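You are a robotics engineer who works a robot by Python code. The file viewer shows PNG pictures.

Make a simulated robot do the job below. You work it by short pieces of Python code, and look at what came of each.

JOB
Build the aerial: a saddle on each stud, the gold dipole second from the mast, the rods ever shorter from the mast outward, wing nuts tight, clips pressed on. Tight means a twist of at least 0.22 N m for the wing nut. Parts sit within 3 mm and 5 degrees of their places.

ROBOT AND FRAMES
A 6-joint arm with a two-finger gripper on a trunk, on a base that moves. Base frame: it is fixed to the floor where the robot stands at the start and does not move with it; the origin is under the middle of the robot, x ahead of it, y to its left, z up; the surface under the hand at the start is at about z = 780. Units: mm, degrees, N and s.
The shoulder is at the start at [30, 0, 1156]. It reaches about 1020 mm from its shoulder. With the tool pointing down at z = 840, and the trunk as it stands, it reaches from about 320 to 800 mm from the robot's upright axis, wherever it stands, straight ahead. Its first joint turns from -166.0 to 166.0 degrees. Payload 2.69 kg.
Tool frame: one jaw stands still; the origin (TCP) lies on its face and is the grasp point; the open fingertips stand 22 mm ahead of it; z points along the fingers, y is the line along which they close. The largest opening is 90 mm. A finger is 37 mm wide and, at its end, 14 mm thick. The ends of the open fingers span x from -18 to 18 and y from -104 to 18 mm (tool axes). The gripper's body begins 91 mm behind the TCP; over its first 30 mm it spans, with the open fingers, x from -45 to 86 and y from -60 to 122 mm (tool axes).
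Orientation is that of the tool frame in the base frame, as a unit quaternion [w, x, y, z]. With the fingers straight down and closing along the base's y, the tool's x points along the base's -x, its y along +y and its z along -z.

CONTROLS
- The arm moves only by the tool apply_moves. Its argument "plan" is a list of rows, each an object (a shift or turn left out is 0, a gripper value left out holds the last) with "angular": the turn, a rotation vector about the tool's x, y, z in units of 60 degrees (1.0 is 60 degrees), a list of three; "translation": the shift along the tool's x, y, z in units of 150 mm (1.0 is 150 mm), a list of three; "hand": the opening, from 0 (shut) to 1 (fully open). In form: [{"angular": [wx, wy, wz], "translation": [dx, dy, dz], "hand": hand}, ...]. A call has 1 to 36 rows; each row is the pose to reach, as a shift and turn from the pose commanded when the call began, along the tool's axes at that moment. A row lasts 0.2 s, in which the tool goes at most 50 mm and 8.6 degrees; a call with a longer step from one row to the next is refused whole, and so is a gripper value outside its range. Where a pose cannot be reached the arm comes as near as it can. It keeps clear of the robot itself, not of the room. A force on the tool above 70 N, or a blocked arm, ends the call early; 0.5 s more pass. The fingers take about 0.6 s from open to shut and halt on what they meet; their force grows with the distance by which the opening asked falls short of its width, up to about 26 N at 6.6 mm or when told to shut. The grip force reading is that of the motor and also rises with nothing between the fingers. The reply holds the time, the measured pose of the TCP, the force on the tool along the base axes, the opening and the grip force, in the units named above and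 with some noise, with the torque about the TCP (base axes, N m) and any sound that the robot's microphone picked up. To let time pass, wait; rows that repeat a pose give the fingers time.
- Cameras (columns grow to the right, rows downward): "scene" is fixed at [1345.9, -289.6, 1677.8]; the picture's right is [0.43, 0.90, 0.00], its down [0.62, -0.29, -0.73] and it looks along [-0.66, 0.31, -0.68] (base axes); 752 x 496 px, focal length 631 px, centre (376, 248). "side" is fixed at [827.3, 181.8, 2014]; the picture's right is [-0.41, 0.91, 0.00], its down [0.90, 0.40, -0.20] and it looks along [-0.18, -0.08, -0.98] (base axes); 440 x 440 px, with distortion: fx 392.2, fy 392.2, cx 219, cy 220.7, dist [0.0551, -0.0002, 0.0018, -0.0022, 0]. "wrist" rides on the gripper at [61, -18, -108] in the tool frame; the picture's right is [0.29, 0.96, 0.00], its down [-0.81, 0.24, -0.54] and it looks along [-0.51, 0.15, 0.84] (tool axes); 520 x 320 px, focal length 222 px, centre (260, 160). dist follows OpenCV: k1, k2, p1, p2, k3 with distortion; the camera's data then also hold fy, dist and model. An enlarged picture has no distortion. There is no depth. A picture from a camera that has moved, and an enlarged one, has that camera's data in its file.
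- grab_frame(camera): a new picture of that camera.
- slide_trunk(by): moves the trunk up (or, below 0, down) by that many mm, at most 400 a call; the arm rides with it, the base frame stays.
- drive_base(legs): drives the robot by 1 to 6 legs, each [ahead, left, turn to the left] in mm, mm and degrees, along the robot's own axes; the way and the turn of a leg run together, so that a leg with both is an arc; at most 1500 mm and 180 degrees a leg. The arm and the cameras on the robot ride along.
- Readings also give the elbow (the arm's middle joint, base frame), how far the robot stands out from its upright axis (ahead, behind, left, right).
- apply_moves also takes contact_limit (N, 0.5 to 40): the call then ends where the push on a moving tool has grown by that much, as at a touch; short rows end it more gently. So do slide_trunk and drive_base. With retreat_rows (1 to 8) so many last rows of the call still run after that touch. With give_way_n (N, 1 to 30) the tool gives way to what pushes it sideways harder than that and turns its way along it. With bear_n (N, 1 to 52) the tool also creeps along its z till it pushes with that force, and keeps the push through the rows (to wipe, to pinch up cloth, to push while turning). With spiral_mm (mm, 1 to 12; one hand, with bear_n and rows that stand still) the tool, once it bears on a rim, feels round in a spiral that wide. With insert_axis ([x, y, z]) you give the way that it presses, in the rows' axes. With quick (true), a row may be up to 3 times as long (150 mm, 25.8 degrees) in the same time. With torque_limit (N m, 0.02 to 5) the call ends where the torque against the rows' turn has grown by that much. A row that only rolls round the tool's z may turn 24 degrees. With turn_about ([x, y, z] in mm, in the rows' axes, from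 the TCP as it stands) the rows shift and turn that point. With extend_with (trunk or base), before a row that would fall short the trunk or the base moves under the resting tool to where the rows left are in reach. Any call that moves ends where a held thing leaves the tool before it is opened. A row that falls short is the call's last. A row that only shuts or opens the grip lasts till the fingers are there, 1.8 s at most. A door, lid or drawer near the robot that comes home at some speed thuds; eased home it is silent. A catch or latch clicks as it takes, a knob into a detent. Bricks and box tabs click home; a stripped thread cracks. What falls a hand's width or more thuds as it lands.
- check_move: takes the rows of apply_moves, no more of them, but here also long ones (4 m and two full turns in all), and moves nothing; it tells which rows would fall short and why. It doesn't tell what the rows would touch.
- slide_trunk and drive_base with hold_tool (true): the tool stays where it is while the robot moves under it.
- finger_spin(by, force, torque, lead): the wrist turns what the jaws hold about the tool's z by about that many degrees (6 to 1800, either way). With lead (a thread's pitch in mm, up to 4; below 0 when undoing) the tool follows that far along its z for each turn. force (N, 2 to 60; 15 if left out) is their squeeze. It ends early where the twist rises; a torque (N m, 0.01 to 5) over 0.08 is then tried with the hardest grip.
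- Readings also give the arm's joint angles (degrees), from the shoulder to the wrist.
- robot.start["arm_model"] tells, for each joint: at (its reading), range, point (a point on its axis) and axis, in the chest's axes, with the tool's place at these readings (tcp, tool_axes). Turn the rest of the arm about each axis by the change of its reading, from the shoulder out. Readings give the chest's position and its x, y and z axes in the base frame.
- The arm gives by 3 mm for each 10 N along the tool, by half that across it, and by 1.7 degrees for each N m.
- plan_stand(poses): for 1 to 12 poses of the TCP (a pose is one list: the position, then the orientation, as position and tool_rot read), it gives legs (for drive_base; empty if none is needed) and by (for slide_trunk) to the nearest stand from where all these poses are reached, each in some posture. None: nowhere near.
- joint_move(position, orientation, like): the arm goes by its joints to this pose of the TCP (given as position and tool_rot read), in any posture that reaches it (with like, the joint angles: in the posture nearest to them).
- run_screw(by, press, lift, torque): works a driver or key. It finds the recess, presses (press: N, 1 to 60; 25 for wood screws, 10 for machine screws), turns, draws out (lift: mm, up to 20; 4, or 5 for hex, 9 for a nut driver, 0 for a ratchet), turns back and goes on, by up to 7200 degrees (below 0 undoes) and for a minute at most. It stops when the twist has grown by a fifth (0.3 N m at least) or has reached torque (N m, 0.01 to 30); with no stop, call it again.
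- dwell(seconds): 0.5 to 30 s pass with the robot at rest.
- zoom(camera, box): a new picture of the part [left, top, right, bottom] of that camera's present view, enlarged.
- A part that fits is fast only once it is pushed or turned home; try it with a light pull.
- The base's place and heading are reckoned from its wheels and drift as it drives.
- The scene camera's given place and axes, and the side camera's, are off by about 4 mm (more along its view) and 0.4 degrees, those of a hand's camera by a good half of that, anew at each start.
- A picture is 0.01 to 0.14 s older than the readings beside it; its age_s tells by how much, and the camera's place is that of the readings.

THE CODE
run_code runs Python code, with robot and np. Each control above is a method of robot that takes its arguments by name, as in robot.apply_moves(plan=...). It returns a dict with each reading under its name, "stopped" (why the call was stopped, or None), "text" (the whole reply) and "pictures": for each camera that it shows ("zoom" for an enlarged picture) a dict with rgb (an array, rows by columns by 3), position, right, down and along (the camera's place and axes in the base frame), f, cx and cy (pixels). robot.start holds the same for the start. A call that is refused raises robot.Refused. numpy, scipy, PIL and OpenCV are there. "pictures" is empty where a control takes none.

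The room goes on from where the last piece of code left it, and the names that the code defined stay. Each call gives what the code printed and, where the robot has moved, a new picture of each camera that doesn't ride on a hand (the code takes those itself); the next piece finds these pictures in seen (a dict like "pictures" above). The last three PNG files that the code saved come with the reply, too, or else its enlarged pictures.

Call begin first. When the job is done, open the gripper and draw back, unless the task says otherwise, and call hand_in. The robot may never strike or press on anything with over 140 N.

Request:
begin()

```text
The code runs in /workdir/runs/start0.
clock: 0.0
position: [605.1, 85.1, 1091.7]
tool_rot: [-0.001, 0.0, 1.0, 0.0]
force: [0.3, -0.2, -0.3]
moment: [0.0, -0.03, 0.0]
width: 90.1
grasp_force: 0.1
joint angles: [-8.3, 29.8, 0.0, 90.8, 0.0, 59.3, 8.4]
elbow: [261.2, 34.7, 1490.7]
trunk travel left (down, up): [-225.0, 315.0]
robot x, y, heading: [0.5, 3.4, -0.4]
stands out: [662.0, 270.0, 270.0, 270.0]
chest position: [3.9, 0.8, 1155.0]
chest axes: [[1.0, 0.0, -0.0032], [0.0, 1.0, -0.0004], [0.0032, 0.0004, 1.0]]
at 0 s; pictures: scene, side
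```

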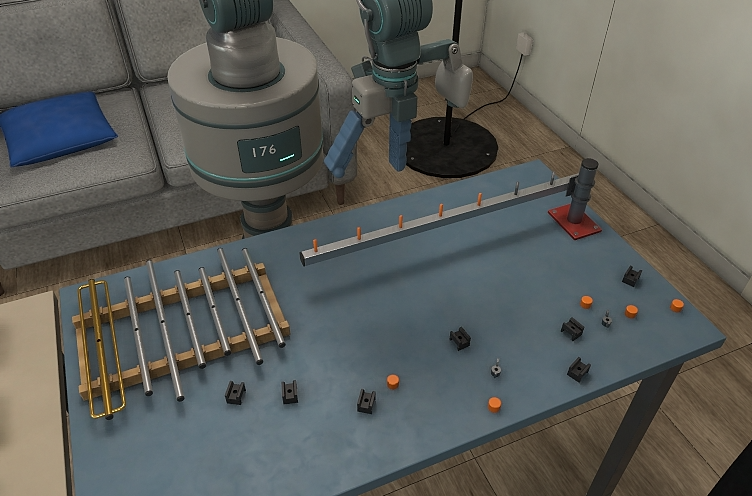

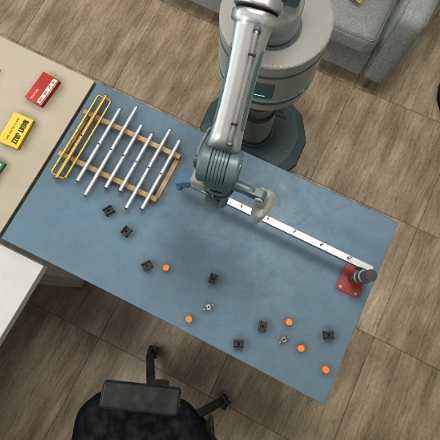

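```python
import json
from PIL import Image
print(robot.start.keys())
for k,v in robot.start.items():
    if k!='pictures': print(k, v)
for k,v in robot.start['pictures'].items(): print(k,{a:b for a,b in v.items() if a!='rgb'})
def save(p,name):
    Image.fromarray(p['rgb']).save(name)
r=robot.zoom(camera='scene',box=[280,130,620,310]); save(r['pictures']['zoom'],'a.png'); print(r['pictures']['zoom']['rgb'].shape)
r=robot.zoom(camera='scene',box=[50,230,320,430]); save(r['pictures']['zoom'],'b.png')
r=robot.zoom(camera='scene',box=[430,250,700,430]); save(r['pictures']['zoom'],'c.png')
```

```text
dict_keys(['stopped', 'text', 'clock', 'position', 'tool_rot', 'force', 'moment', 'width', 'grasp_force', 'joint angles', 'elbow', 'trunk travel left (down, up)', 'robot x, y, heading', 'stands out', 'chest position', 'chest axes', 'pictures', 'arm_model'])
stopped None
text clock: 0.0
position: [605.1, 85.1, 1091.7]
tool_rot: [-0.001, 0.0, 1.0, 0.0]
force: [0.3, -0.2, -0.3]
moment: [0.0, -0.03, 0.0]
width: 90.1
grasp_force: 0.1
joint angles: [-8.3, 29.8, 0.0, 90.8, 0.0, 59.3, 8.4]
elbow: [261.2, 34.7, 1490.7]
trunk travel left (down, up): [-225.0, 315.0]
robot x, y, heading: [0.5, 3.4, -0.4]
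stands out: [662.0, 270.0, 270.0, 270.0]
chest position: [3.9, 0.8, 1155.0]
chest axes: [[1.0, 0.0, -0.0032], [0.0, 1.0, -0.0004], [0.0032, 0.0004, 1.0]]
clock 0.0
position [605.1, 85.1, 1091.7]
tool_rot [-0.001, 0.0, 1.0, 0.0]
force [0.3, -0.2, -0.3]
moment [0.0, -0.03, 0.0]
width 90.1
grasp_force 0.1
joint angles [-8.3, 29.8, 0.0, 90.8, 0.0, 59.3, 8.4]
elbow [261.2, 34.7, 1490.7]
trunk travel left (down, up) [-225.0, 315.0]
robot x, y, heading [0.5, 3.4, -0.4]
stands out [662.0, 270.0, 270.0, 270.0]
chest position [3.9, 0.8, 1155.0]
chest axes [[1.0, 0.0, -0.0032], [0.0, 1.0, -0.0004], [0.0032, 0.0004, 1.0]]
arm_model {'at': [-8.35, 29.81, 0.0, 90.75, -0.03, 59.31, 8.35], 'range': [[-164.0, 164.0], [-84.0, 118.0], [0.0, 0.0], [2.0, 147.0], [-164.0, 164.0], [-115.0, 115.0], [-172.0, 172.0]], 'point': [[26.8, -0.4, -172.4], [26.3, -0.5, 0.8], [85.8, 8.3, 106.5], [258.6, 33.7, 333.8], [380.7, 51.6, 307.3], [598.0, 83.5, 178.6], [598.4, 83.5, 108.6]], 'axis': [[0.0032, 0.0004, -1.0], [-0.1452, 0.9894, -0.0001], [0.0, 0.0, 0.0], [-0.1452, 0.9894, -0.0001], [0.8536, 0.1253, -0.5056], [-0.1455, 0.9894, -0.0005], [0.0055, 0.0003, -1.0]], 'slides': [False, False, False, False, False, False, False], 'tcp': [599.3, 83.5, -59.4], 'tool_axes': [[-1.0, -0.0002, -0.0055], [-0.0002, 1.0, 0.0003], [0.0055, 0.0003, -1.0]]}
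scene {'position': array([1345.9, -289.6, 1677.8]), 'right': array([0.4281, 0.9037, 0.    ]), 'down': array([ 0.6178, -0.2927, -0.7298]), 'along': array([-0.6595,  0.3125, -0.6836]), 'f': 631.0, 'cx': 376.0, 'cy': 248.0, 'age_s': 0.035}
wrist {'position': array([ 545.7,   66.6, 1201.8]), 'right': array([-0.2885,  0.9574, -0.0021]), 'down': array([0.8087, 0.2448, 0.5348]), 'along': array([ 0.5125,  0.1526, -0.845 ]), 'f': 221.9, 'cx': 260.0, 'cy': 160.0, 'age_s': 0.049}
side {'position': array([ 827.3,  181.8, 2014. ]), 'right': array([-0.4053,  0.9142,  0.    ]), 'down': array([ 0.8959,  0.3972, -0.1988]), 'along': array([-0.1817, -0.0806, -0.98  ]), 'f': 392.2, 'cx': 219.0, 'cy': 220.7, 'fy': 392.2, 'dist': array([ 0.0551, -0.0002,  0.0018, -0.0022,  0.    ]), 'model': 'radial', 'age_s': 0.041}
(496, 752, 3)
at 0 s; pictures: a.png, b.png, c.png
```

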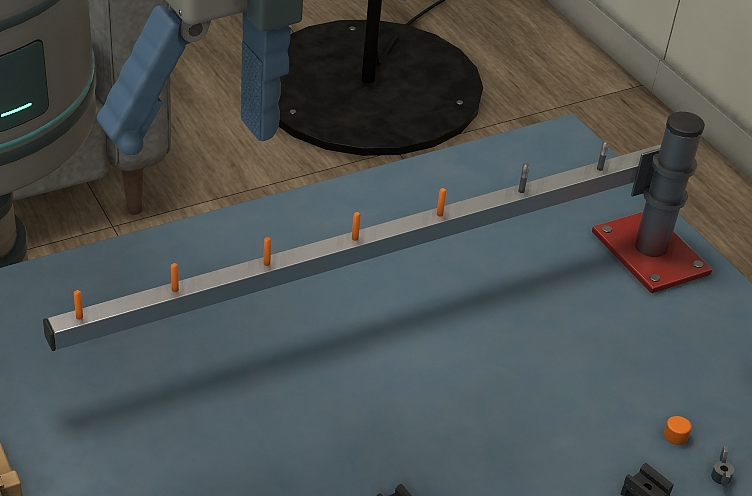

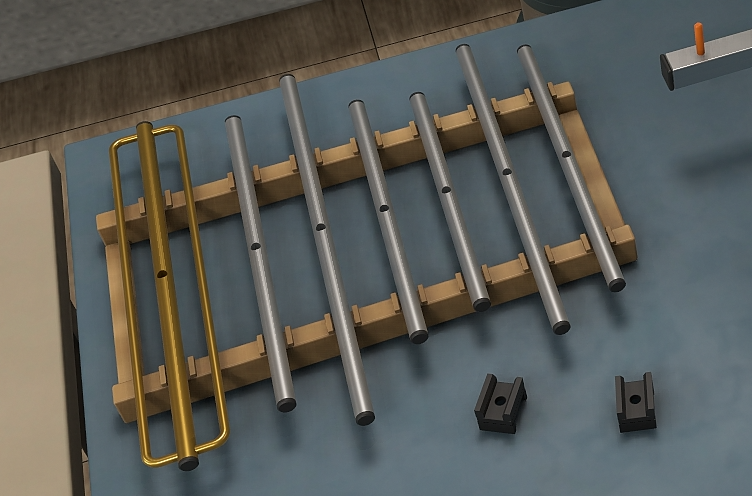

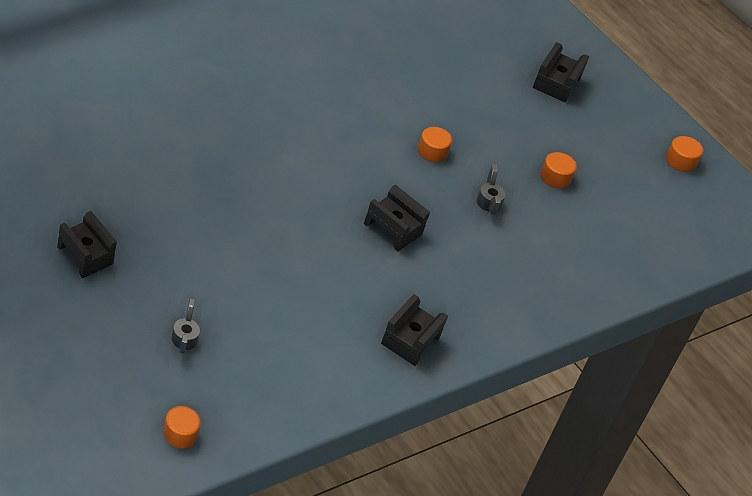

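```python
def zs(cam,box,name):
    r=robot.zoom(camera=cam,box=box); p=r['pictures']['zoom']; save(p,name); return p
z1=zs('scene',[545,295,645,361],'a.png')
z2=zs('scene',[490,150,620,236],'b.png')
z3=zs('scene',[210,360,310,426],'c.png')
print({a:b for a,b in z1.items() if a!='rgb'})
```

```text
{'position': array([1345.9, -289.6, 1677.8]), 'right': array([0.4281, 0.9037, 0.    ]), 'down': array([ 0.6178, -0.2927, -0.7298]), 'along': array([-0.6595,  0.3125, -0.6836]), 'f': 4742.4, 'cx': -1269.8, 'cy': -353.2, 'age_s': 0.035}
at 0 s; pictures: a.png, b.png, c.png
```

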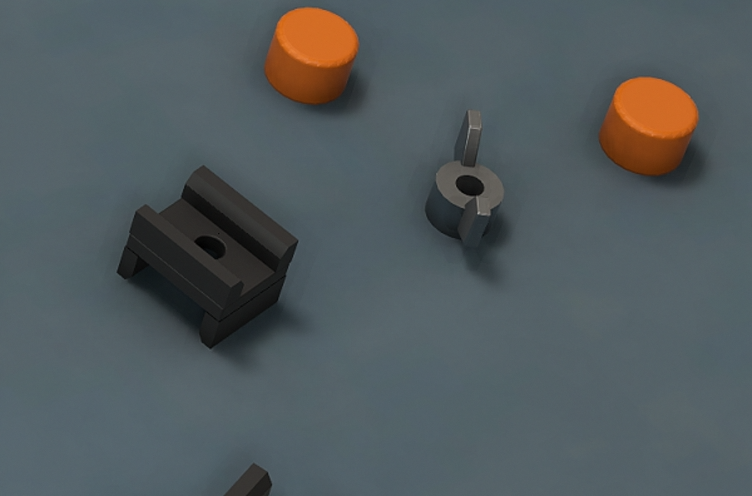

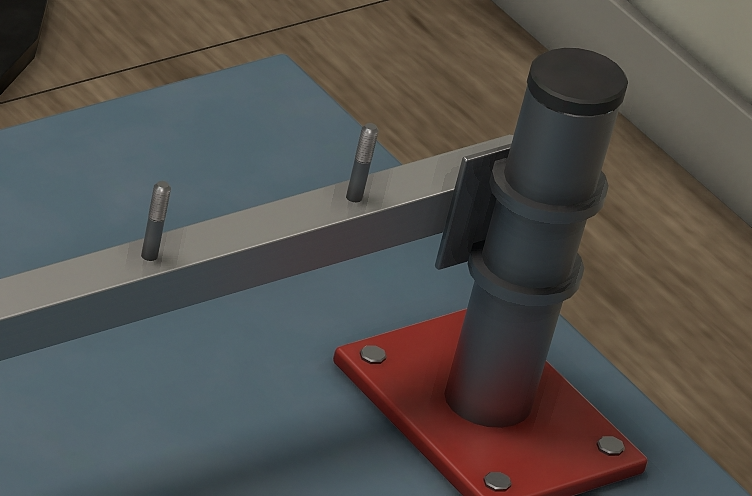

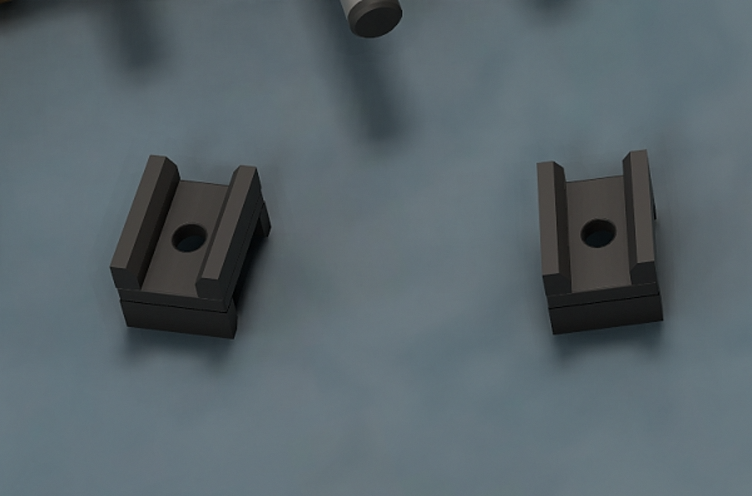

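```python
z4=zs('side',[40,85,200,245],'a.png')
z5=zs('side',[200,190,400,390],'b.png')
w=robot.grab_frame(camera='wrist')['pictures']['wrist']; save(w,'c.png')
print({a:b for a,b in z4.items() if a!='rgb'})
```

```text
{'position': array([ 827.3,  181.8, 2014. ]), 'right': array([-0.4053,  0.9142,  0.    ]), 'down': array([ 0.8959,  0.3972, -0.1988]), 'along': array([-0.1817, -0.0806, -0.98  ]), 'f': 1083.5, 'cx': 489.6, 'cy': 372.9, 'age_s': 0.041}
at 0 s; pictures: a.png, b.png, c.png
```

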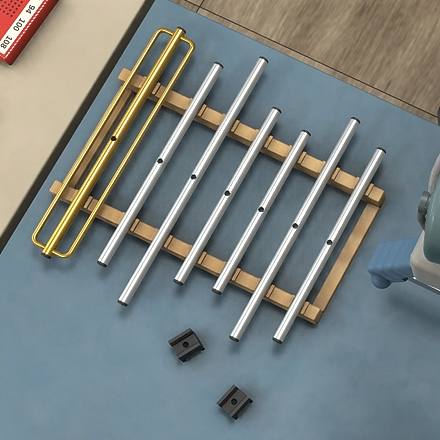

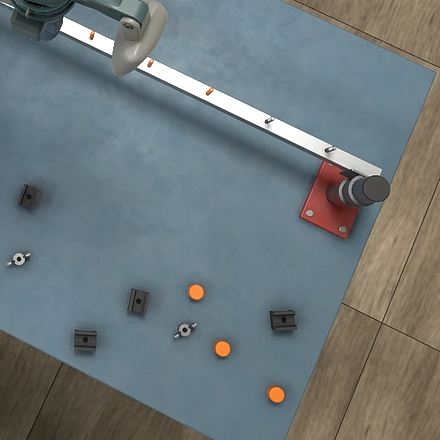

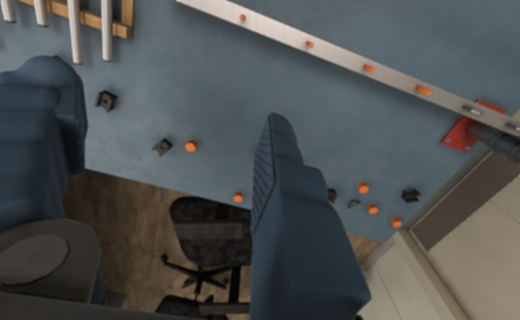

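```python
import cv2
from scipy.spatial.transform import Rotation as Rot
np.set_printoptions(precision=2,suppress=True,linewidth=150)
def ray(p,u,v):
    if 'dist' in p and p.get('dist') is not None:
        K=np.array([[p['f'],0,p['cx']],[0,p.get('fy',p['f']),p['cy']],[0,0,1.]])
        xy=cv2.undistortPoints(np.array([[[u,v]]],float),K,np.array(p['dist'],float))[0,0]
    else:
        xy=np.array([(u-p['cx'])/p['f'],(v-p['cy'])/p['f']])
    d=xy[0]*np.array(p['right'])+xy[1]*np.array(p['down'])+np.array(p['along'])
    return np.array(p['position'],float),d/np.linalg.norm(d)
def onz(p,u,v,z):
    o,d=ray(p,u,v); return o+d*(z-o[2])/d[2]
def tri(*obs):
    A=np.zeros((3,3));b=np.zeros(3);rs=[]
    for p,u,v in obs:
        o,d=ray(p,u,v);M=np.eye(3)-np.outer(d,d);A+=M;b+=M@o;rs.append((o,M))
    x=np.linalg.solve(A,b)
    return x,np.array([np.linalg.norm(M@(x-o)) for o,M in rs])
def proj(p,X):
    X=np.array(X,float)-np.array(p['position'])
    x=X@np.array(p['right']);y=X@np.array(p['down']);z=X@np.array(p['along'])
    x=x/z;y=y/z
    if p.get('dist') is not None:
        k1,k2,p1,p2,k3=p['dist'];r2=x*x+y*y;k=1+k1*r2+k2*r2*r2+k3*r2**3
        x,y=x*k+2*p1*x*y+p2*(r2+2*x*x),y*k+p1*(r2+2*y*y)+2*p2*x*y
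    return np.stack([p['f']*x+p['cx'],p.get('fy',p['f'])*y+p['cy']],-1)
S0=robot.start['pictures']['scene'];D0=robot.start['pictures']['side']
items={'clipA':((393,379),(166,267.5)),'clipB':((494.5,402.5),(189,319)),'clipC':((587,299.5),(289,322)),'clipD':((632,309),(301,348)),'clipE':((678,303),(326,370)),
'nutA':((496,369),(208.5,307)),'nutB':((607.5,319.5),(283.5,339.5)),
's1':((235,391.5),(109,211)),'s2':((289.7,391),(127,231.5)),'s3':((366.5,401),(147,265.5)),'s4':((459.5,337),(214,278.5)),'s5':((573,328),(262.5,326.5)),'s6':((579,369),(238.5,343.5)),'s7':((632,275),(328.5,334.5)),
'mast':((590,163),(371,276))}
for k,(a,b) in items.items(): print(k,*tri((S0,*a),(D0,*b)))
print('stud1',*tri((z2,369,128),(z5,333,148)))
print('stud2',*tri((z2,162,184),(z5,271,119)))
print('nutB',*tri((z1,469,186),(z5,184.5,330)))
print('s5',*tri((z1,210,246),(z5,138,301)))
print('s1',*tri((z3,190,237),(z4,186,345)))
print('s2',*tri((z3,598,233),(z4,235,402)))
print('clipC',*tri((z1,317,37),(z5,196,292)))
print('clipD',*tri((z1,656,107),(z5,223,349)))
```

```text
clipA [804.03  -4.22 809.62] [2.24 2.24]
clipB [913.26 123.25 808.09] [1.67 1.67]
clipC [801.1  397.81 811.01] [2.13 2.13]
clipD [854.68 456.57 810.99] [2.33 2.33]
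clipE [880.46 542.66 811.96] [1.72 1.72]
nutA [858.5  162.08 806.63] [1.79 1.79]
nutB [853.69 401.87 808.15] [2.27 2.27]
s1 [ 715.18 -245.04  806.77] [0.71 0.71]
s2 [ 751.18 -164.52  805.53] [1.13 1.13]
s3 [821.71 -60.4  806.39] [2.17 2.17]
s4 [774.41 142.19 807.27] [1.02 1.02]
s5 [844.91 331.14 811.37] [2.16 2.16]
s6 [918.18 285.95 808.19] [2.82 2.82]
s7 [786.91 516.72 810.69] [2.81 2.81]
mast [603.69 526.91 951.34] [0.89 0.89]
stud1 [571.96 468.13 926.69] [1.81 1.81]
stud2 [569.46 383.69 928.21] [1.72 1.72]
nutB [853.46 402.29 807.  ] [2.13 2.13]
s5 [844.25 330.83 811.69] [2.55 2.55]
s1 [ 715.52 -245.67  808.17] [1.89 1.89]
s2 [ 751.85 -165.44  807.32] [1.71 1.71]
clipC [801.74 397.44 810.73] [2.31 2.31]
clipD [855.12 457.38 810.33] [2.04 2.04]
at 0 s; pictures: none, as the robot has not moved
```

```python
for nm,a,b in [('nearleft',(537,159.5),(397,223)),('farleft',(725,338),(327,402)),('nearright',(60,286),(96,82))]:
    print(nm,*tri((S0,*a),(D0,*b)))
print('side far right',onz(D0,2,238,785))
print('scene edge',[onz(S0,u,v,790) for u,v in [(60,286),(240,240),(537,159.5),(725,338),(340,495)]])
zb=zs('scene',[50,230,320,430],'b.png')
rods_s=[((144,124),(162,274),(188,462)),((233,118),(255,246),(287,404)),((287,77),(321,227),(365,417)),((357,102),(384,208),(418,336)),((417,95),(446,190),(481,303)),((463,47),(507,172),(562,326)),((524,47),(566,154),(617,284))]
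rods_d=[((181,31),(114,138),(46,254)),((219,65),(160.5,161),(102,265)),((264,60),(193.5,177),(122,303)),((276,110),(227,193),(178,283)),((306,132),(261,209),(217,292)),((356,120),(295,226),(234,339)),((381,151),(329.5,242),(278,340))]
for a,b in zip(rods_s,rods_d):
    P=[tri((zb,*x),(z4,*y))[0] for x,y in zip(a,b)]
    print(P[0],P[1],P[2],np.linalg.norm(P[0]-P[2]),np.degrees(np.arctan2(*(P[2]-P[0])[1::-1])))
for u,v in [(314.5,240),(359,227.5),(401,216),(441,204.5),(479.5,193.5),(517,182.5),(553,172.5)]: print(onz(S0,u,v,927))
```

```text
nearleft [381.98 594.56 798.08] [0.09 0.09]
farleft [962.76 585.4  780.52] [3.17 3.17]
nearright [ 338.12 -481.94  804.43] [3.47 3.47]
side far right [ 922.37 -513.81  785.  ]
scene edge [array([ 324.93, -482.03,  790.  ]), array([ 345.86, -129.73,  790.  ]), array([373.06, 602.61, 790.  ]), array([968.77, 578.91, 790.  ]), array([ 940.97, -155.54,  790.  ])]
[ 376.74 -419.98  828.2 ] [ 530.28 -428.4   827.88] [ 686.65 -435.26  823.32] 310.3218783204368 -2.822718712225504
[ 397.57 -358.73  827.29] [ 533.66 -365.72  828.8 ] [ 672.07 -370.54  825.09] 274.76123282026884 -2.4626090331009722
[ 370.03 -313.09  827.19] [ 536.16 -320.93  829.47] [ 702.97 -328.02  825.41] 333.2854374991677 -2.567600082301747
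[ 422.65 -270.47  829.45] [ 538.03 -276.61  829.86] [ 655.89 -281.47  825.5 ] 233.53255225197722 -2.698284344157204
[ 432.52 -227.05  827.33] [ 539.51 -232.26  829.29] [ 647.38 -236.12  825.7 ] 215.0594667179276 -2.4184069457490316
[ 394.91 -180.45  827.11] [ 542.22 -187.46  830.03] [ 689.15 -193.04  826.32] 294.5099336415923 -2.4509483740672375
[ 418.79 -136.88  829.68] [ 543.53 -143.04  830.05] [ 669.87 -147.85  824.4 ] 251.37917568151502 -2.5006549533081444
[556.46 -35.6  927.  ]
[559.59  49.07 927.  ]
[563.42 132.08 927.  ]
[565.81 215.17 927.  ]
[568.39 298.41 927.  ]
[570.24 383.35 927.  ]
[573.62 467.17 927.  ]
at 0 s; pictures: b.png
```

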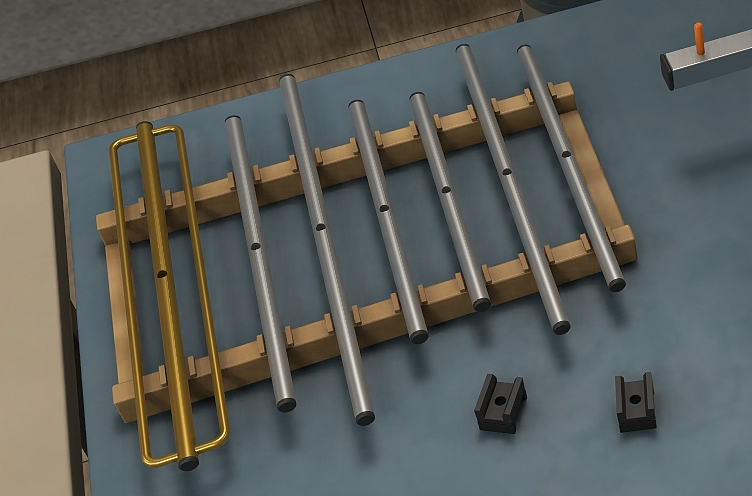

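```python
import time,datetime
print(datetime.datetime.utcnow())
ims=[]
def row(t=(0,0,0),a=(0,0,0),hand=None):
    d={'translation':[float(x)/150 for x in t],'angular':[float(x)/60 for x in a]}
    if hand is not None:d['hand']=float(hand)
    return d
ws=[]
for h in [1,0.45,0.3,0.0]:
    r=robot.apply_moves(plan=[row(hand=h)]*2)
    print(r['width'],r['grasp_force'],list(r['pictures'].keys()))
    p=robot.zoom(camera='scene',box=[310,70,460,190])['pictures']['zoom']; ims.append(p['rgb'])
    ws.append(robot.grab_frame(camera='wrist')['pictures']['wrist']['rgb'])
Image.fromarray(np.vstack([np.hstack(ims[:2]),np.hstack(ims[2:])])).save('a.png')
Image.fromarray(np.vstack([np.hstack(ws[:2]),np.hstack(ws[2:])])).save('b.png')
print(r['text'])
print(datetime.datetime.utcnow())
```

```text
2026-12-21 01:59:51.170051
90.1 0.0 []
40.5 0.1 []
26.4 0.0 []
0.0 20.1 []
clock: 4.5
position: [605.8, 84.9, 1092.7]
tool_rot: [-0.003, 0.0, 1.0, -0.001]
force: [-0.1, 0.1, -0.5]
mean force: [0.34, 0.1, -0.22]
moment: [-0.02, -0.02, 0.01]
width: 0.0
grasp_force: 20.1
joint angles: [-8.4, 29.8, 0.0, 90.6, -0.1, 59.8, 8.4]
elbow: [262.9, 34.3, 1487.9]
joints allow a turn about the tool's z of: [160.0, -180.0]
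trunk travel left (down, up): [-225.0, 315.0]
robot x, y, heading: [0.5, 3.4, -0.4]
stands out: [662.0, 270.0, 270.0, 270.0]
chest position: [3.9, 0.8, 1155.0]
chest axes: [[1.0, 0.0, -0.0032], [0.0, 1.0, -0.0004], [0.0032, 0.0004, 1.0]]
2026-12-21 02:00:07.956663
at 4 s; pictures: scene, side, a.png, b.png
```

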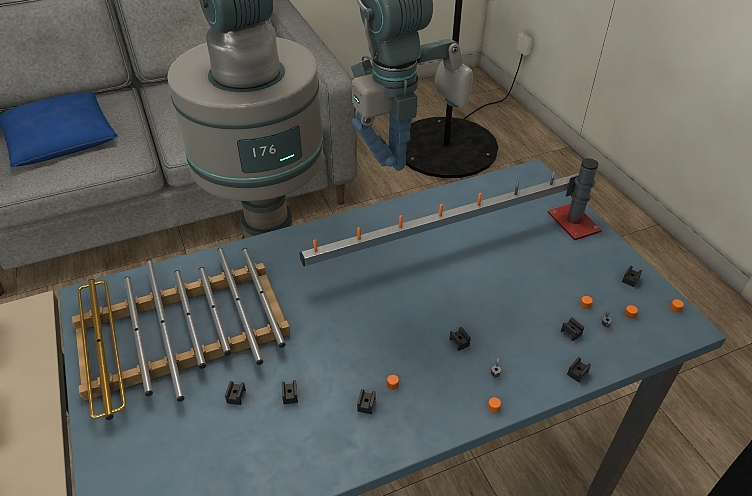

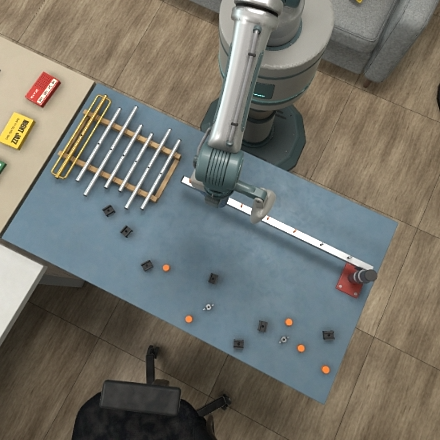

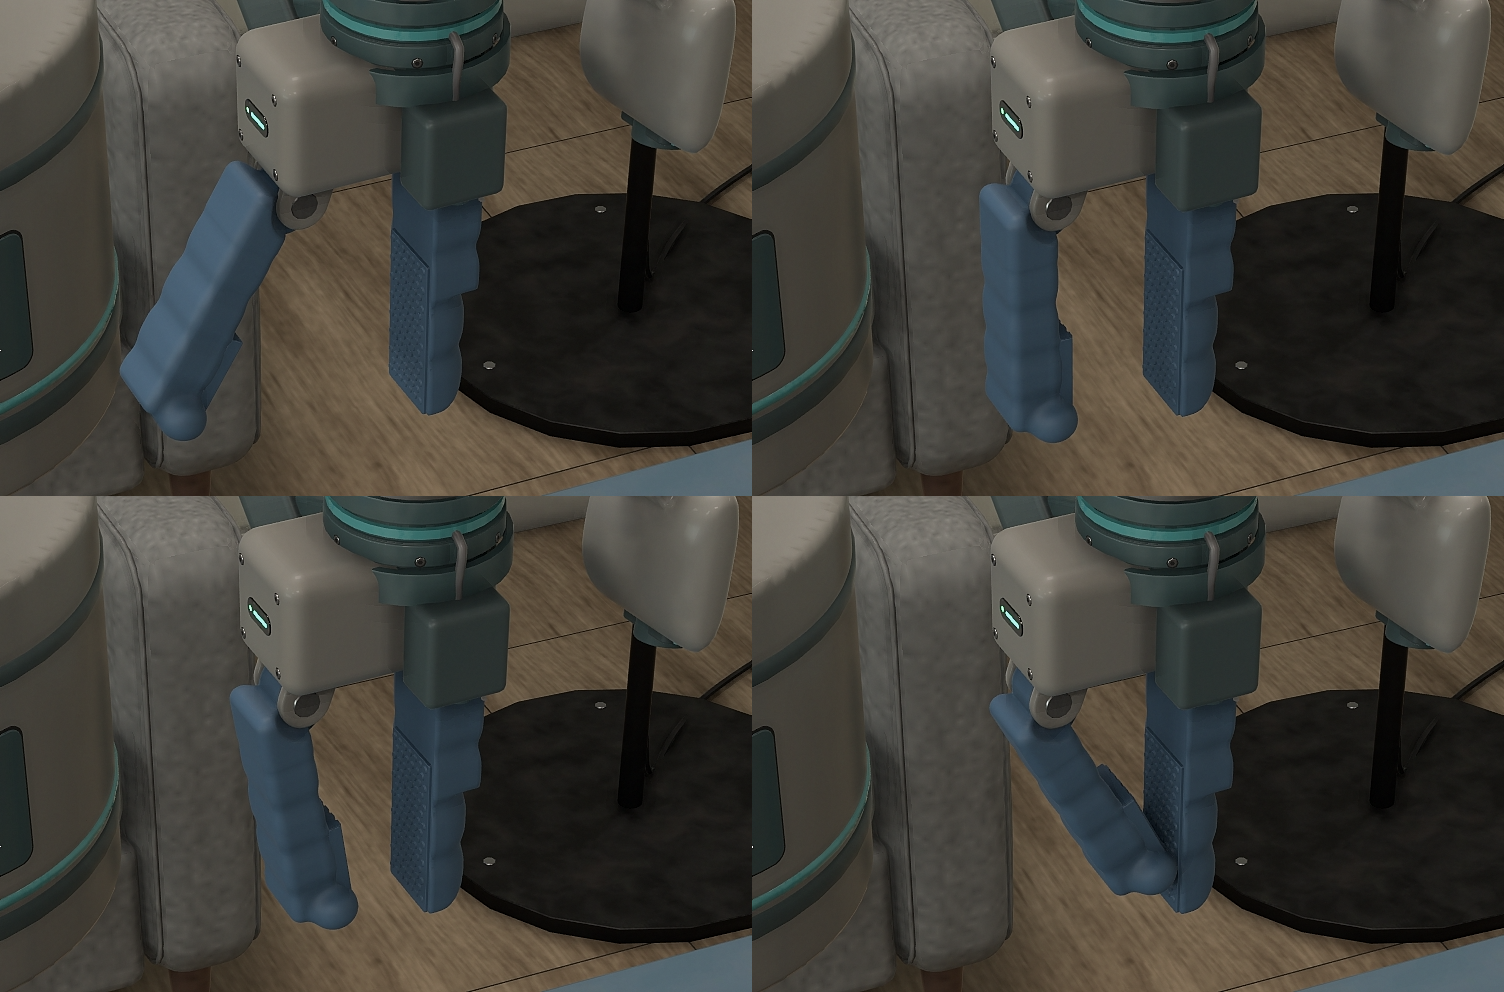

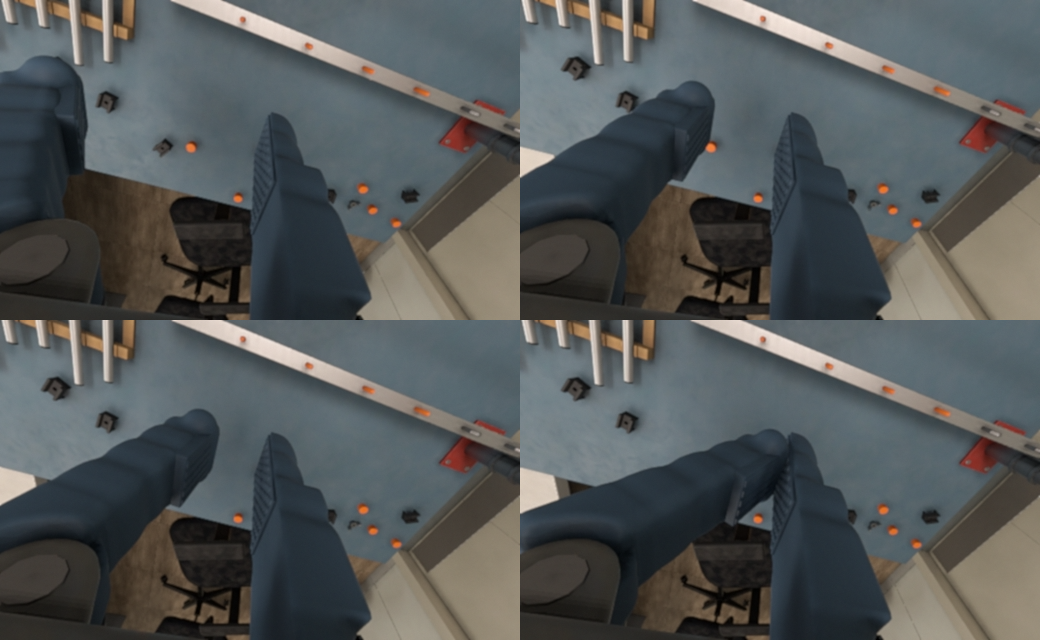

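```python
class St: pass
st=St(); st.r=r; st.hand=0.0
def Rq(q): return Rot.from_quat([q[1],q[2],q[3],q[0]])
def qR(R): q=R.as_quat(); return [float(q[3]),float(q[0]),float(q[1]),float(q[2])]
def upd(r):
    st.r=r; st.p=np.array(r['position'],float); st.R=Rq(r['tool_rot']); return r
def Rdown(yaw=0):
    # yaw=0: tool y along base +y ; positive yaw turns it about base z
    return Rot.from_euler('z',yaw,degrees=True)*Rot.from_matrix(np.diag([-1.,1,-1]))
def yawof(R):
    y=R.as_matrix()[:,1]; return np.degrees(np.arctan2(-y[0],y[1]))
def brief(r=None):
    r=r or st.r
    M=Rq(r['tool_rot']).as_matrix()
    print('p',np.array(r['position']),'yaw %.1f'%yawof(Rq(r['tool_rot'])),'z-axis deg',np.degrees(M[:2,2]),'F',r.get('mean force',r['force']),'M',r['moment'],'w',r['width'],'g',r['grasp_force'],'stop',r['stopped'],r.get('sound',''))
def rest(n=2,hand=None):
    return upd(robot.apply_moves(plan=[row(hand=hand)]*n))
def mkrows(p,R,p0,R0,step,astep,hand=None,ease=True):
    dt=R0.inv().apply(np.array(p,float)-p0); dr=np.degrees((R0.inv()*R).as_rotvec())
    n=max(1,int(np.ceil(max(np.linalg.norm(dt)/step,np.linalg.norm(dr)/astep))))
    return dt,dr,n
def goto(p,R=None,hand=None,step=35,astep=7,hold=1,**kw):
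    R=st.R if R is None else R
    while True:
        dt,dr,n=mkrows(p,R,st.p,st.R,step,astep)
        m=min(n,36-hold)
        rows=[row(dt*(i+1)/n,dr*(i+1)/n,hand) for i in range(m)]
        if m==n: rows+= [rows[-1]]*hold
        r=upd(robot.apply_moves(plan=rows,**kw))
        if r['stopped'] or m==n: break
    if r['stopped']: print('STOP',r['stopped'])
    return r
def chk(p,R):
    dt,dr,n=mkrows(p,R,st.p,st.R,100,25)
    return robot.check_move(plan=[row(dt*(i+1)/n,dr*(i+1)/n) for i in range(n)])
upd(r)
for i in range(5):
    rest(); print(st.p,st.r['tool_rot'])
pt=np.array([700,-20,1080.])
d=pt+np.array([0,0,30])-S0['position']; d/=np.linalg.norm(d)
x=d; y=np.array(S0['right']); y=y-x*(x@y); y/=np.linalg.norm(y); z=np.cross(x,y)
Rside=Rot.from_matrix(np.stack([x,y,z],1)); print(Rside.as_matrix())
print(chk(pt,Rside)['text'])
```

```text
[ 605.8   84.9 1092.7] [-0.003, 0.0, 1.0, -0.001]
[ 605.8   84.9 1092.8] [-0.003, 0.0, 1.0, -0.001]
[ 605.8   84.9 1092.8] [-0.003, 0.0, 1.0, -0.001]
[ 605.8   84.9 1092.8] [-0.003, 0.0, 1.0, -0.001]
[ 605.8   84.9 1092.8] [-0.003, 0.0, 1.0, -0.001]
[[-0.72  0.4   0.57]
 [ 0.3   0.92 -0.27]
 [-0.63 -0.02 -0.78]]
every row is in reach
at 7 s; pictures: scene, side
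```

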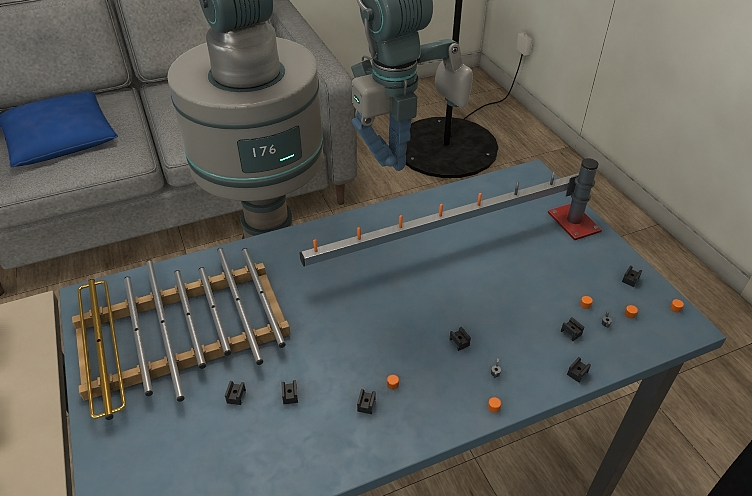

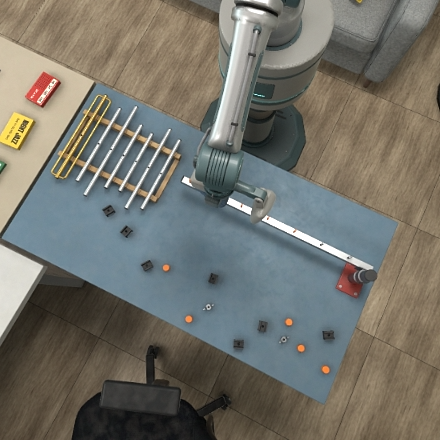

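```python
from PIL import ImageDraw
goto(pt,Rside,hand=0.4); brief()
def zoomat(cam,X,half,P0=None):
    P0=P0 or (S0 if cam=='scene' else D0)
    u,v=proj(P0,X)
    hv=half*496/752 if cam=='scene' else half
    W,H=(752,496) if cam=='scene' else (440,440)
    u=min(max(u,half),W-half); v=min(max(v,hv),H-hv)
    return robot.zoom(camera=cam,box=[float(u-half),float(v-hv),float(u+half),float(v+hv)])['pictures']['zoom']
def T2W(t): return st.p+st.R.apply(t)
ims=[];jaw=[]
for w in [45,30,20,12]:
    rest(3,hand=w/90)
    p=zoomat('scene',T2W([0,-15,-25]),65); jaw.append((st.r['width'],p,st.p.copy(),st.R))
    im=Image.fromarray(p['rgb']);dr=ImageDraw.Draw(im)
    for yy in range(-70,31,10):
        for zz in range(-80,31,10):
            u,v=proj(p,T2W([-18,yy,zz])); c='red' if (yy==0 or zz==0) else 'yellow'
            dr.ellipse([u-1,v-1,u+1,v+1],fill=c)
    dr.text((5,5),str(st.r['width']))
    ims.append(np.array(im))
Image.fromarray(np.vstack([np.hstack(ims[:2]),np.hstack(ims[2:])])).save('a.png')
```

```text
p [ 698.5  -21.2 1080.8] yaw -23.7 z-axis deg [ 32.77 -15.27] F [0.2, 0.3, 0.1] M [0.01, 0.01, 0.0] w 36.3 g 0.0 stop None
at 13 s; pictures: scene, side, a.png
```

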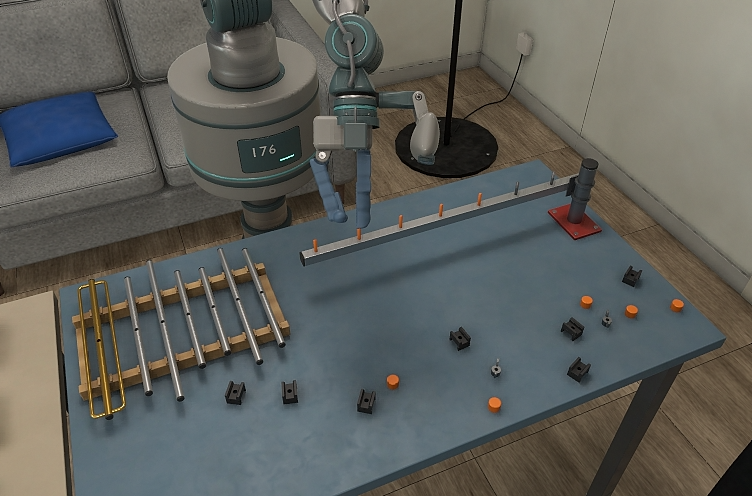

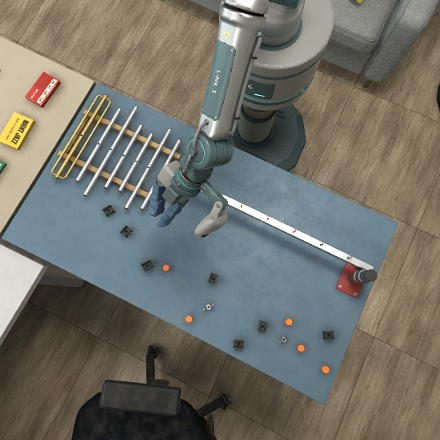

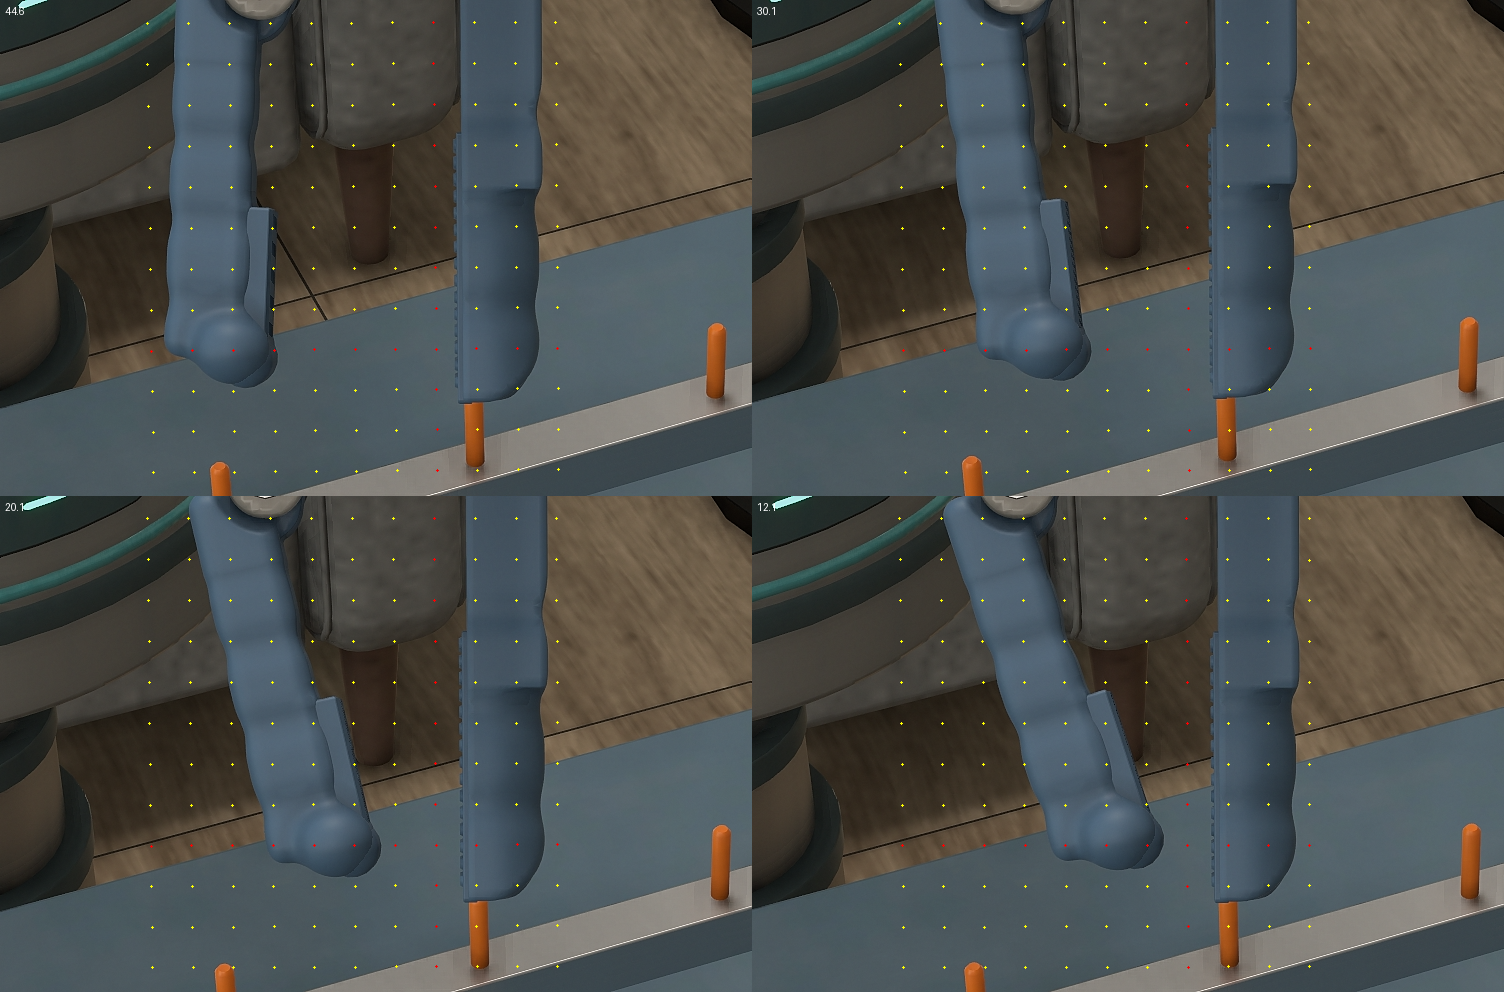

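```python
goto([600,60,1090],Rdown(0),hand=0.5); brief()
p=zs('scene',[100,0,460,280],'a.png')
im=Image.fromarray(p['rgb']);dr=ImageDraw.Draw(im)
for z,rad,c in [(1000,180,'red'),(900,180,'yellow'),(800,180,'green'),(100,270,'cyan')]:
    pts=[tuple(proj(p,[rad*np.cos(a),rad*np.sin(a),z])) for a in np.linspace(0,2*np.pi,60)]
    dr.line(pts,fill=c)
im.save('a.png')
p=zs('side',[150,0,370,220],'b.png')
im=Image.fromarray(p['rgb']);dr=ImageDraw.Draw(im)
for z,rad,c in [(1000,180,'red'),(900,180,'yellow'),(800,180,'green'),(100,270,'cyan')]:
    pts=[tuple(proj(p,[rad*np.cos(a),rad*np.sin(a),z])) for a in np.linspace(0,2*np.pi,60)]
    dr.line(pts,fill=c)
im.resize((880,880)).save('b.png')
print(onz(S0,455,145,20))
q=qR(Rdown(0))
print(robot.plan_stand(poses=[[918,286,800]+q,[913,123,800]+q,[880,542,800]+q,[572,468,950]+q,[556,-35,950]+q])['text'])
```

```text
p [ 600.    61.  1089.5] yaw 0.3 z-axis deg [0.46 0.  ] F [0.3, -0.5, -0.4] M [0.01, -0.01, -0.01] w 44.8 g 0.1 stop None 
[-729.75 1100.79   20.  ]
legs: [[225.0, 300.0, 0.0]]
by: 100.0
at 15 s; pictures: scene, side, a.png, b.png
```

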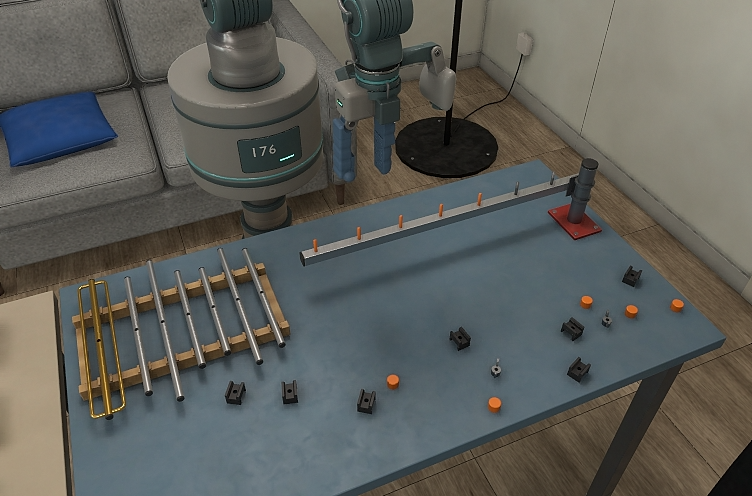

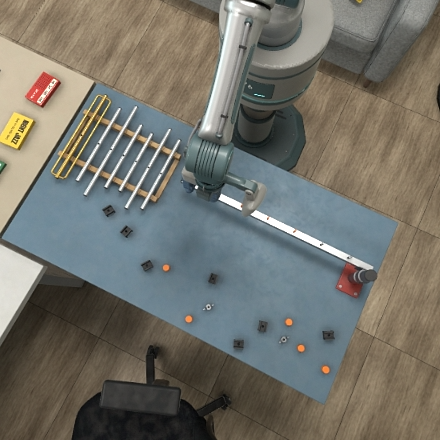

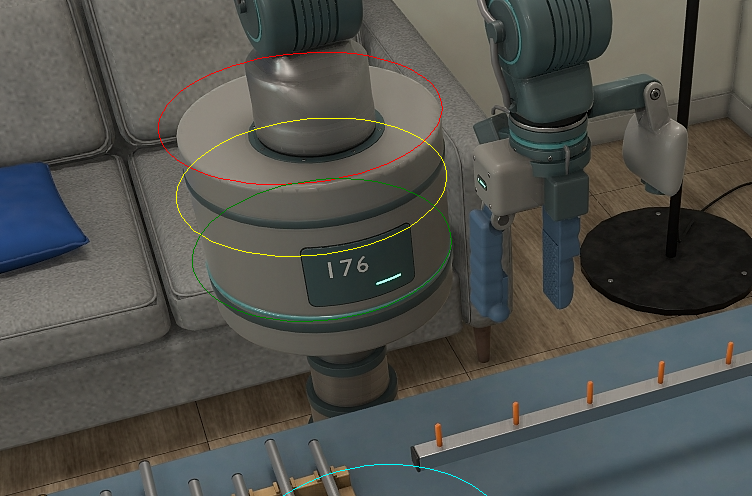

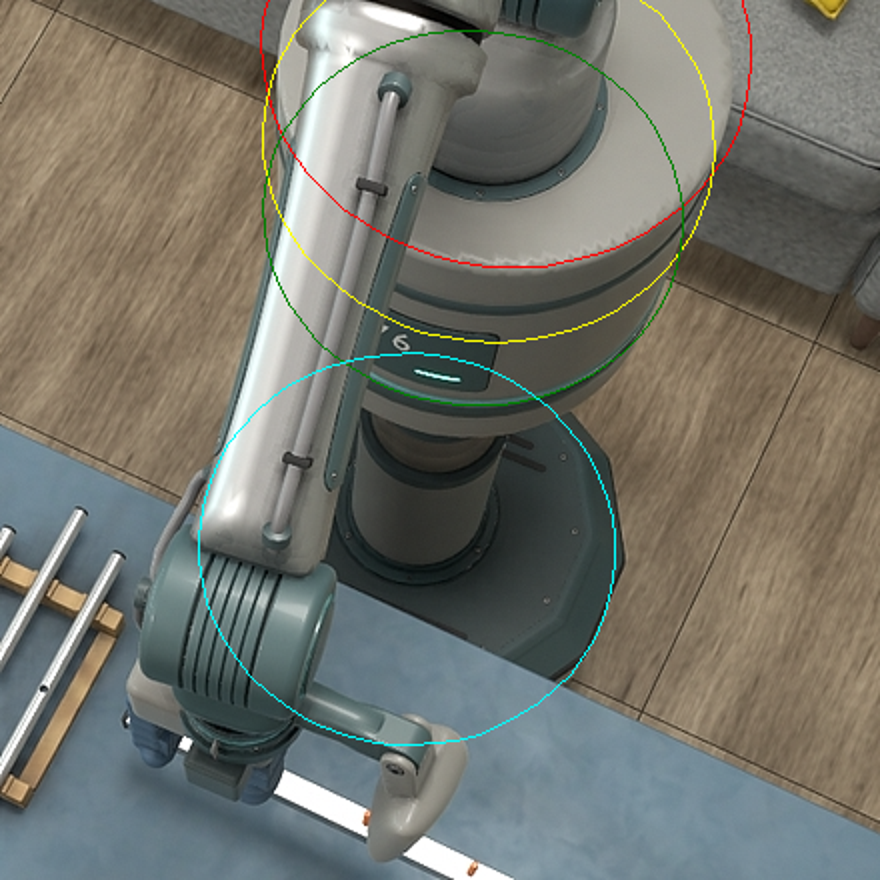

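```python
r=upd(robot.drive_base(legs=[[0,247,0],[148,0,0]])); print(r['text'])
```

```text
clock: 18.7
position: [751.9, 314.0, 1088.4]
tool_rot: [0.005, -0.004, 1.0, 0.001]
force: [-0.3, -0.1, -0.1]
moment: [-0.02, -0.01, -0.01]
width: 44.8
grasp_force: 0.1
joint angles: [-6.1, 28.6, 0.0, 93.3, 0.1, 57.5, 5.9]
elbow: [408.5, 276.8, 1493.0]
trunk travel left (down, up): [-225.0, 315.0]
robot x, y, heading: [152.8, 248.6, 0.0]
stands out: [655.0, 270.0, 270.0, 270.0]
chest position: [155.8, 250.5, 1155.9]
chest axes: [[1.0, 0.0039, -0.0031], [-0.0039, 1.0, -0.0003], [0.0031, 0.0003, 1.0]]
at 19 s; pictures: scene, side
```

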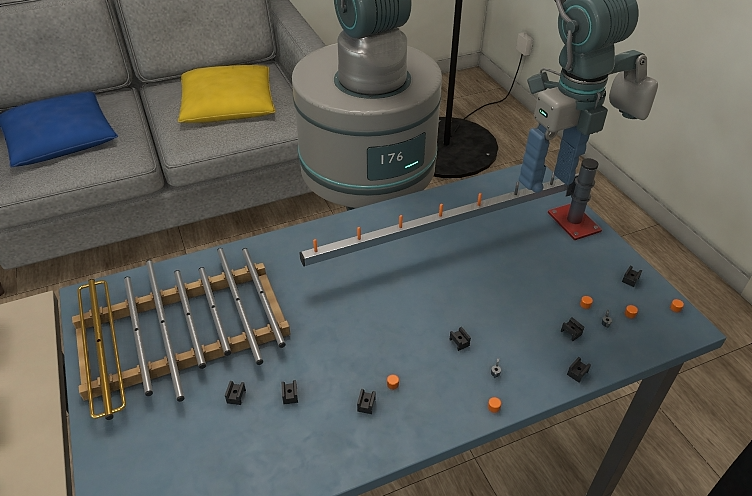

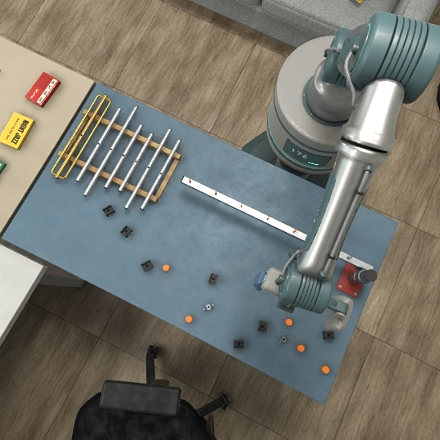

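```python
def grab(): return robot.grab_frame(camera='wrist')['pictures']['wrist']
def wz(u,v,half=43):
    hv=half*320/520
    u=min(max(u,half),520-half); v=min(max(v,hv),320-hv)
    return robot.zoom(camera='wrist',box=[float(u-half),float(v-hv),float(u+half),float(v+hv)])['pictures']['zoom']
def orange(rgb):
    a=rgb.astype(float); return (a[...,0]-a[...,2])/(a[...,0]+a[...,2]+20)
clips={'A':np.array([804,-4,800.]),'B':np.array([913,123,800.]),'C':np.array([801,398,800.]),'D':np.array([855,457,800.]),'E':np.array([880,543,800.])}
cal=[]
def calshot():
    w=grab(); rec={'w':w,'p':st.p.copy(),'R':st.R,'z':{},'j':st.r['joint angles']}
    for k,X in clips.items():
        if (X-w['position'])@w['along']<50: continue
        u,v=proj(w,X)
        if 25<u<495 and 22<v<250: rec['z'][k]=wz(u,v,52)
    cal.append(rec); return rec
t0=time.time()
for p_,yaw in [([780,400,930],0),([800,460,880],0),([830,430,900],45),([820,400,900],90)]:
    goto(p_,Rdown(yaw),hand=1,hold=3); brief(); rec=calshot(); print(rec['z'].keys())
print(time.time()-t0)
Image.fromarray(np.vstack([np.hstack([c['w']['rgb'] for c in cal[:2]]),np.hstack([c['w']['rgb'] for c in cal[2:4]])])).save('a.png')
zz=[z['rgb'] for c in cal for z in c['z'].values()]
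Image.fromarray(np.vstack([np.hstack(zz[:2]),np.hstack(zz[2:4])])).save('b.png')
print({a:b for a,b in rec['z']['C'].items() if a!='rgb'},{a:b for a,b in rec['w'].items() if a!='rgb'})
```

```text
p [780.4 399.6 930.1] yaw -0.1 z-axis deg [-0.11 -0.11] F [0.41, 0.18, -0.26] M [0.02, 0.0, 0.02] w 89.9 g 0.0 stop None 
dict_keys(['C', 'D', 'E'])
p [799.3 460.9 879.8] yaw -0.1 z-axis deg [-0.11  0.  ] F [0.53, 0.33, -0.02] M [-0.05, 0.01, -0.01] w 89.9 g 0.1 stop None 
dict_keys(['C', 'D', 'E'])
p [829.3 430.2 899.3] yaw 45.2 z-axis deg [0.06 0.15] F [0.03, -0.03, 0.11] M [-0.04, 0.01, 0.01] w 89.9 g 0.0 stop None 
dict_keys(['C', 'D', 'E'])
p [820.  399.9 900.1] yaw 89.8 z-axis deg [-0.24 -0.08] F [-0.07, 0.02, 0.01] M [0.02, 0.02, 0.0] w 89.9 g 0.1 stop None 
dict_keys(['C', 'D', 'E'])
15.826243162155151
{'position': array([ 840.2,  340.7, 1008.3]), 'right': array([-0.96, -0.28,  0.  ]), 'down': array([-0.24,  0.81,  0.54]), 'along': array([-0.15,  0.51, -0.84]), 'f': 1109.4, 'cx': 151.5, 'cy': 454.0, 'age_s': 0.045} {'position': array([ 840.2,  340.7, 1008.3]), 'right': array([-0.96, -0.28,  0.  ]), 'down': array([-0.24,  0.81,  0.54]), 'along': array([-0.15,  0.51, -0.84]), 'f': 221.9, 'cx': 260.0, 'cy': 160.0, 'age_s': 0.045}
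at 26 s; pictures: scene, side, a.png, b.png
```

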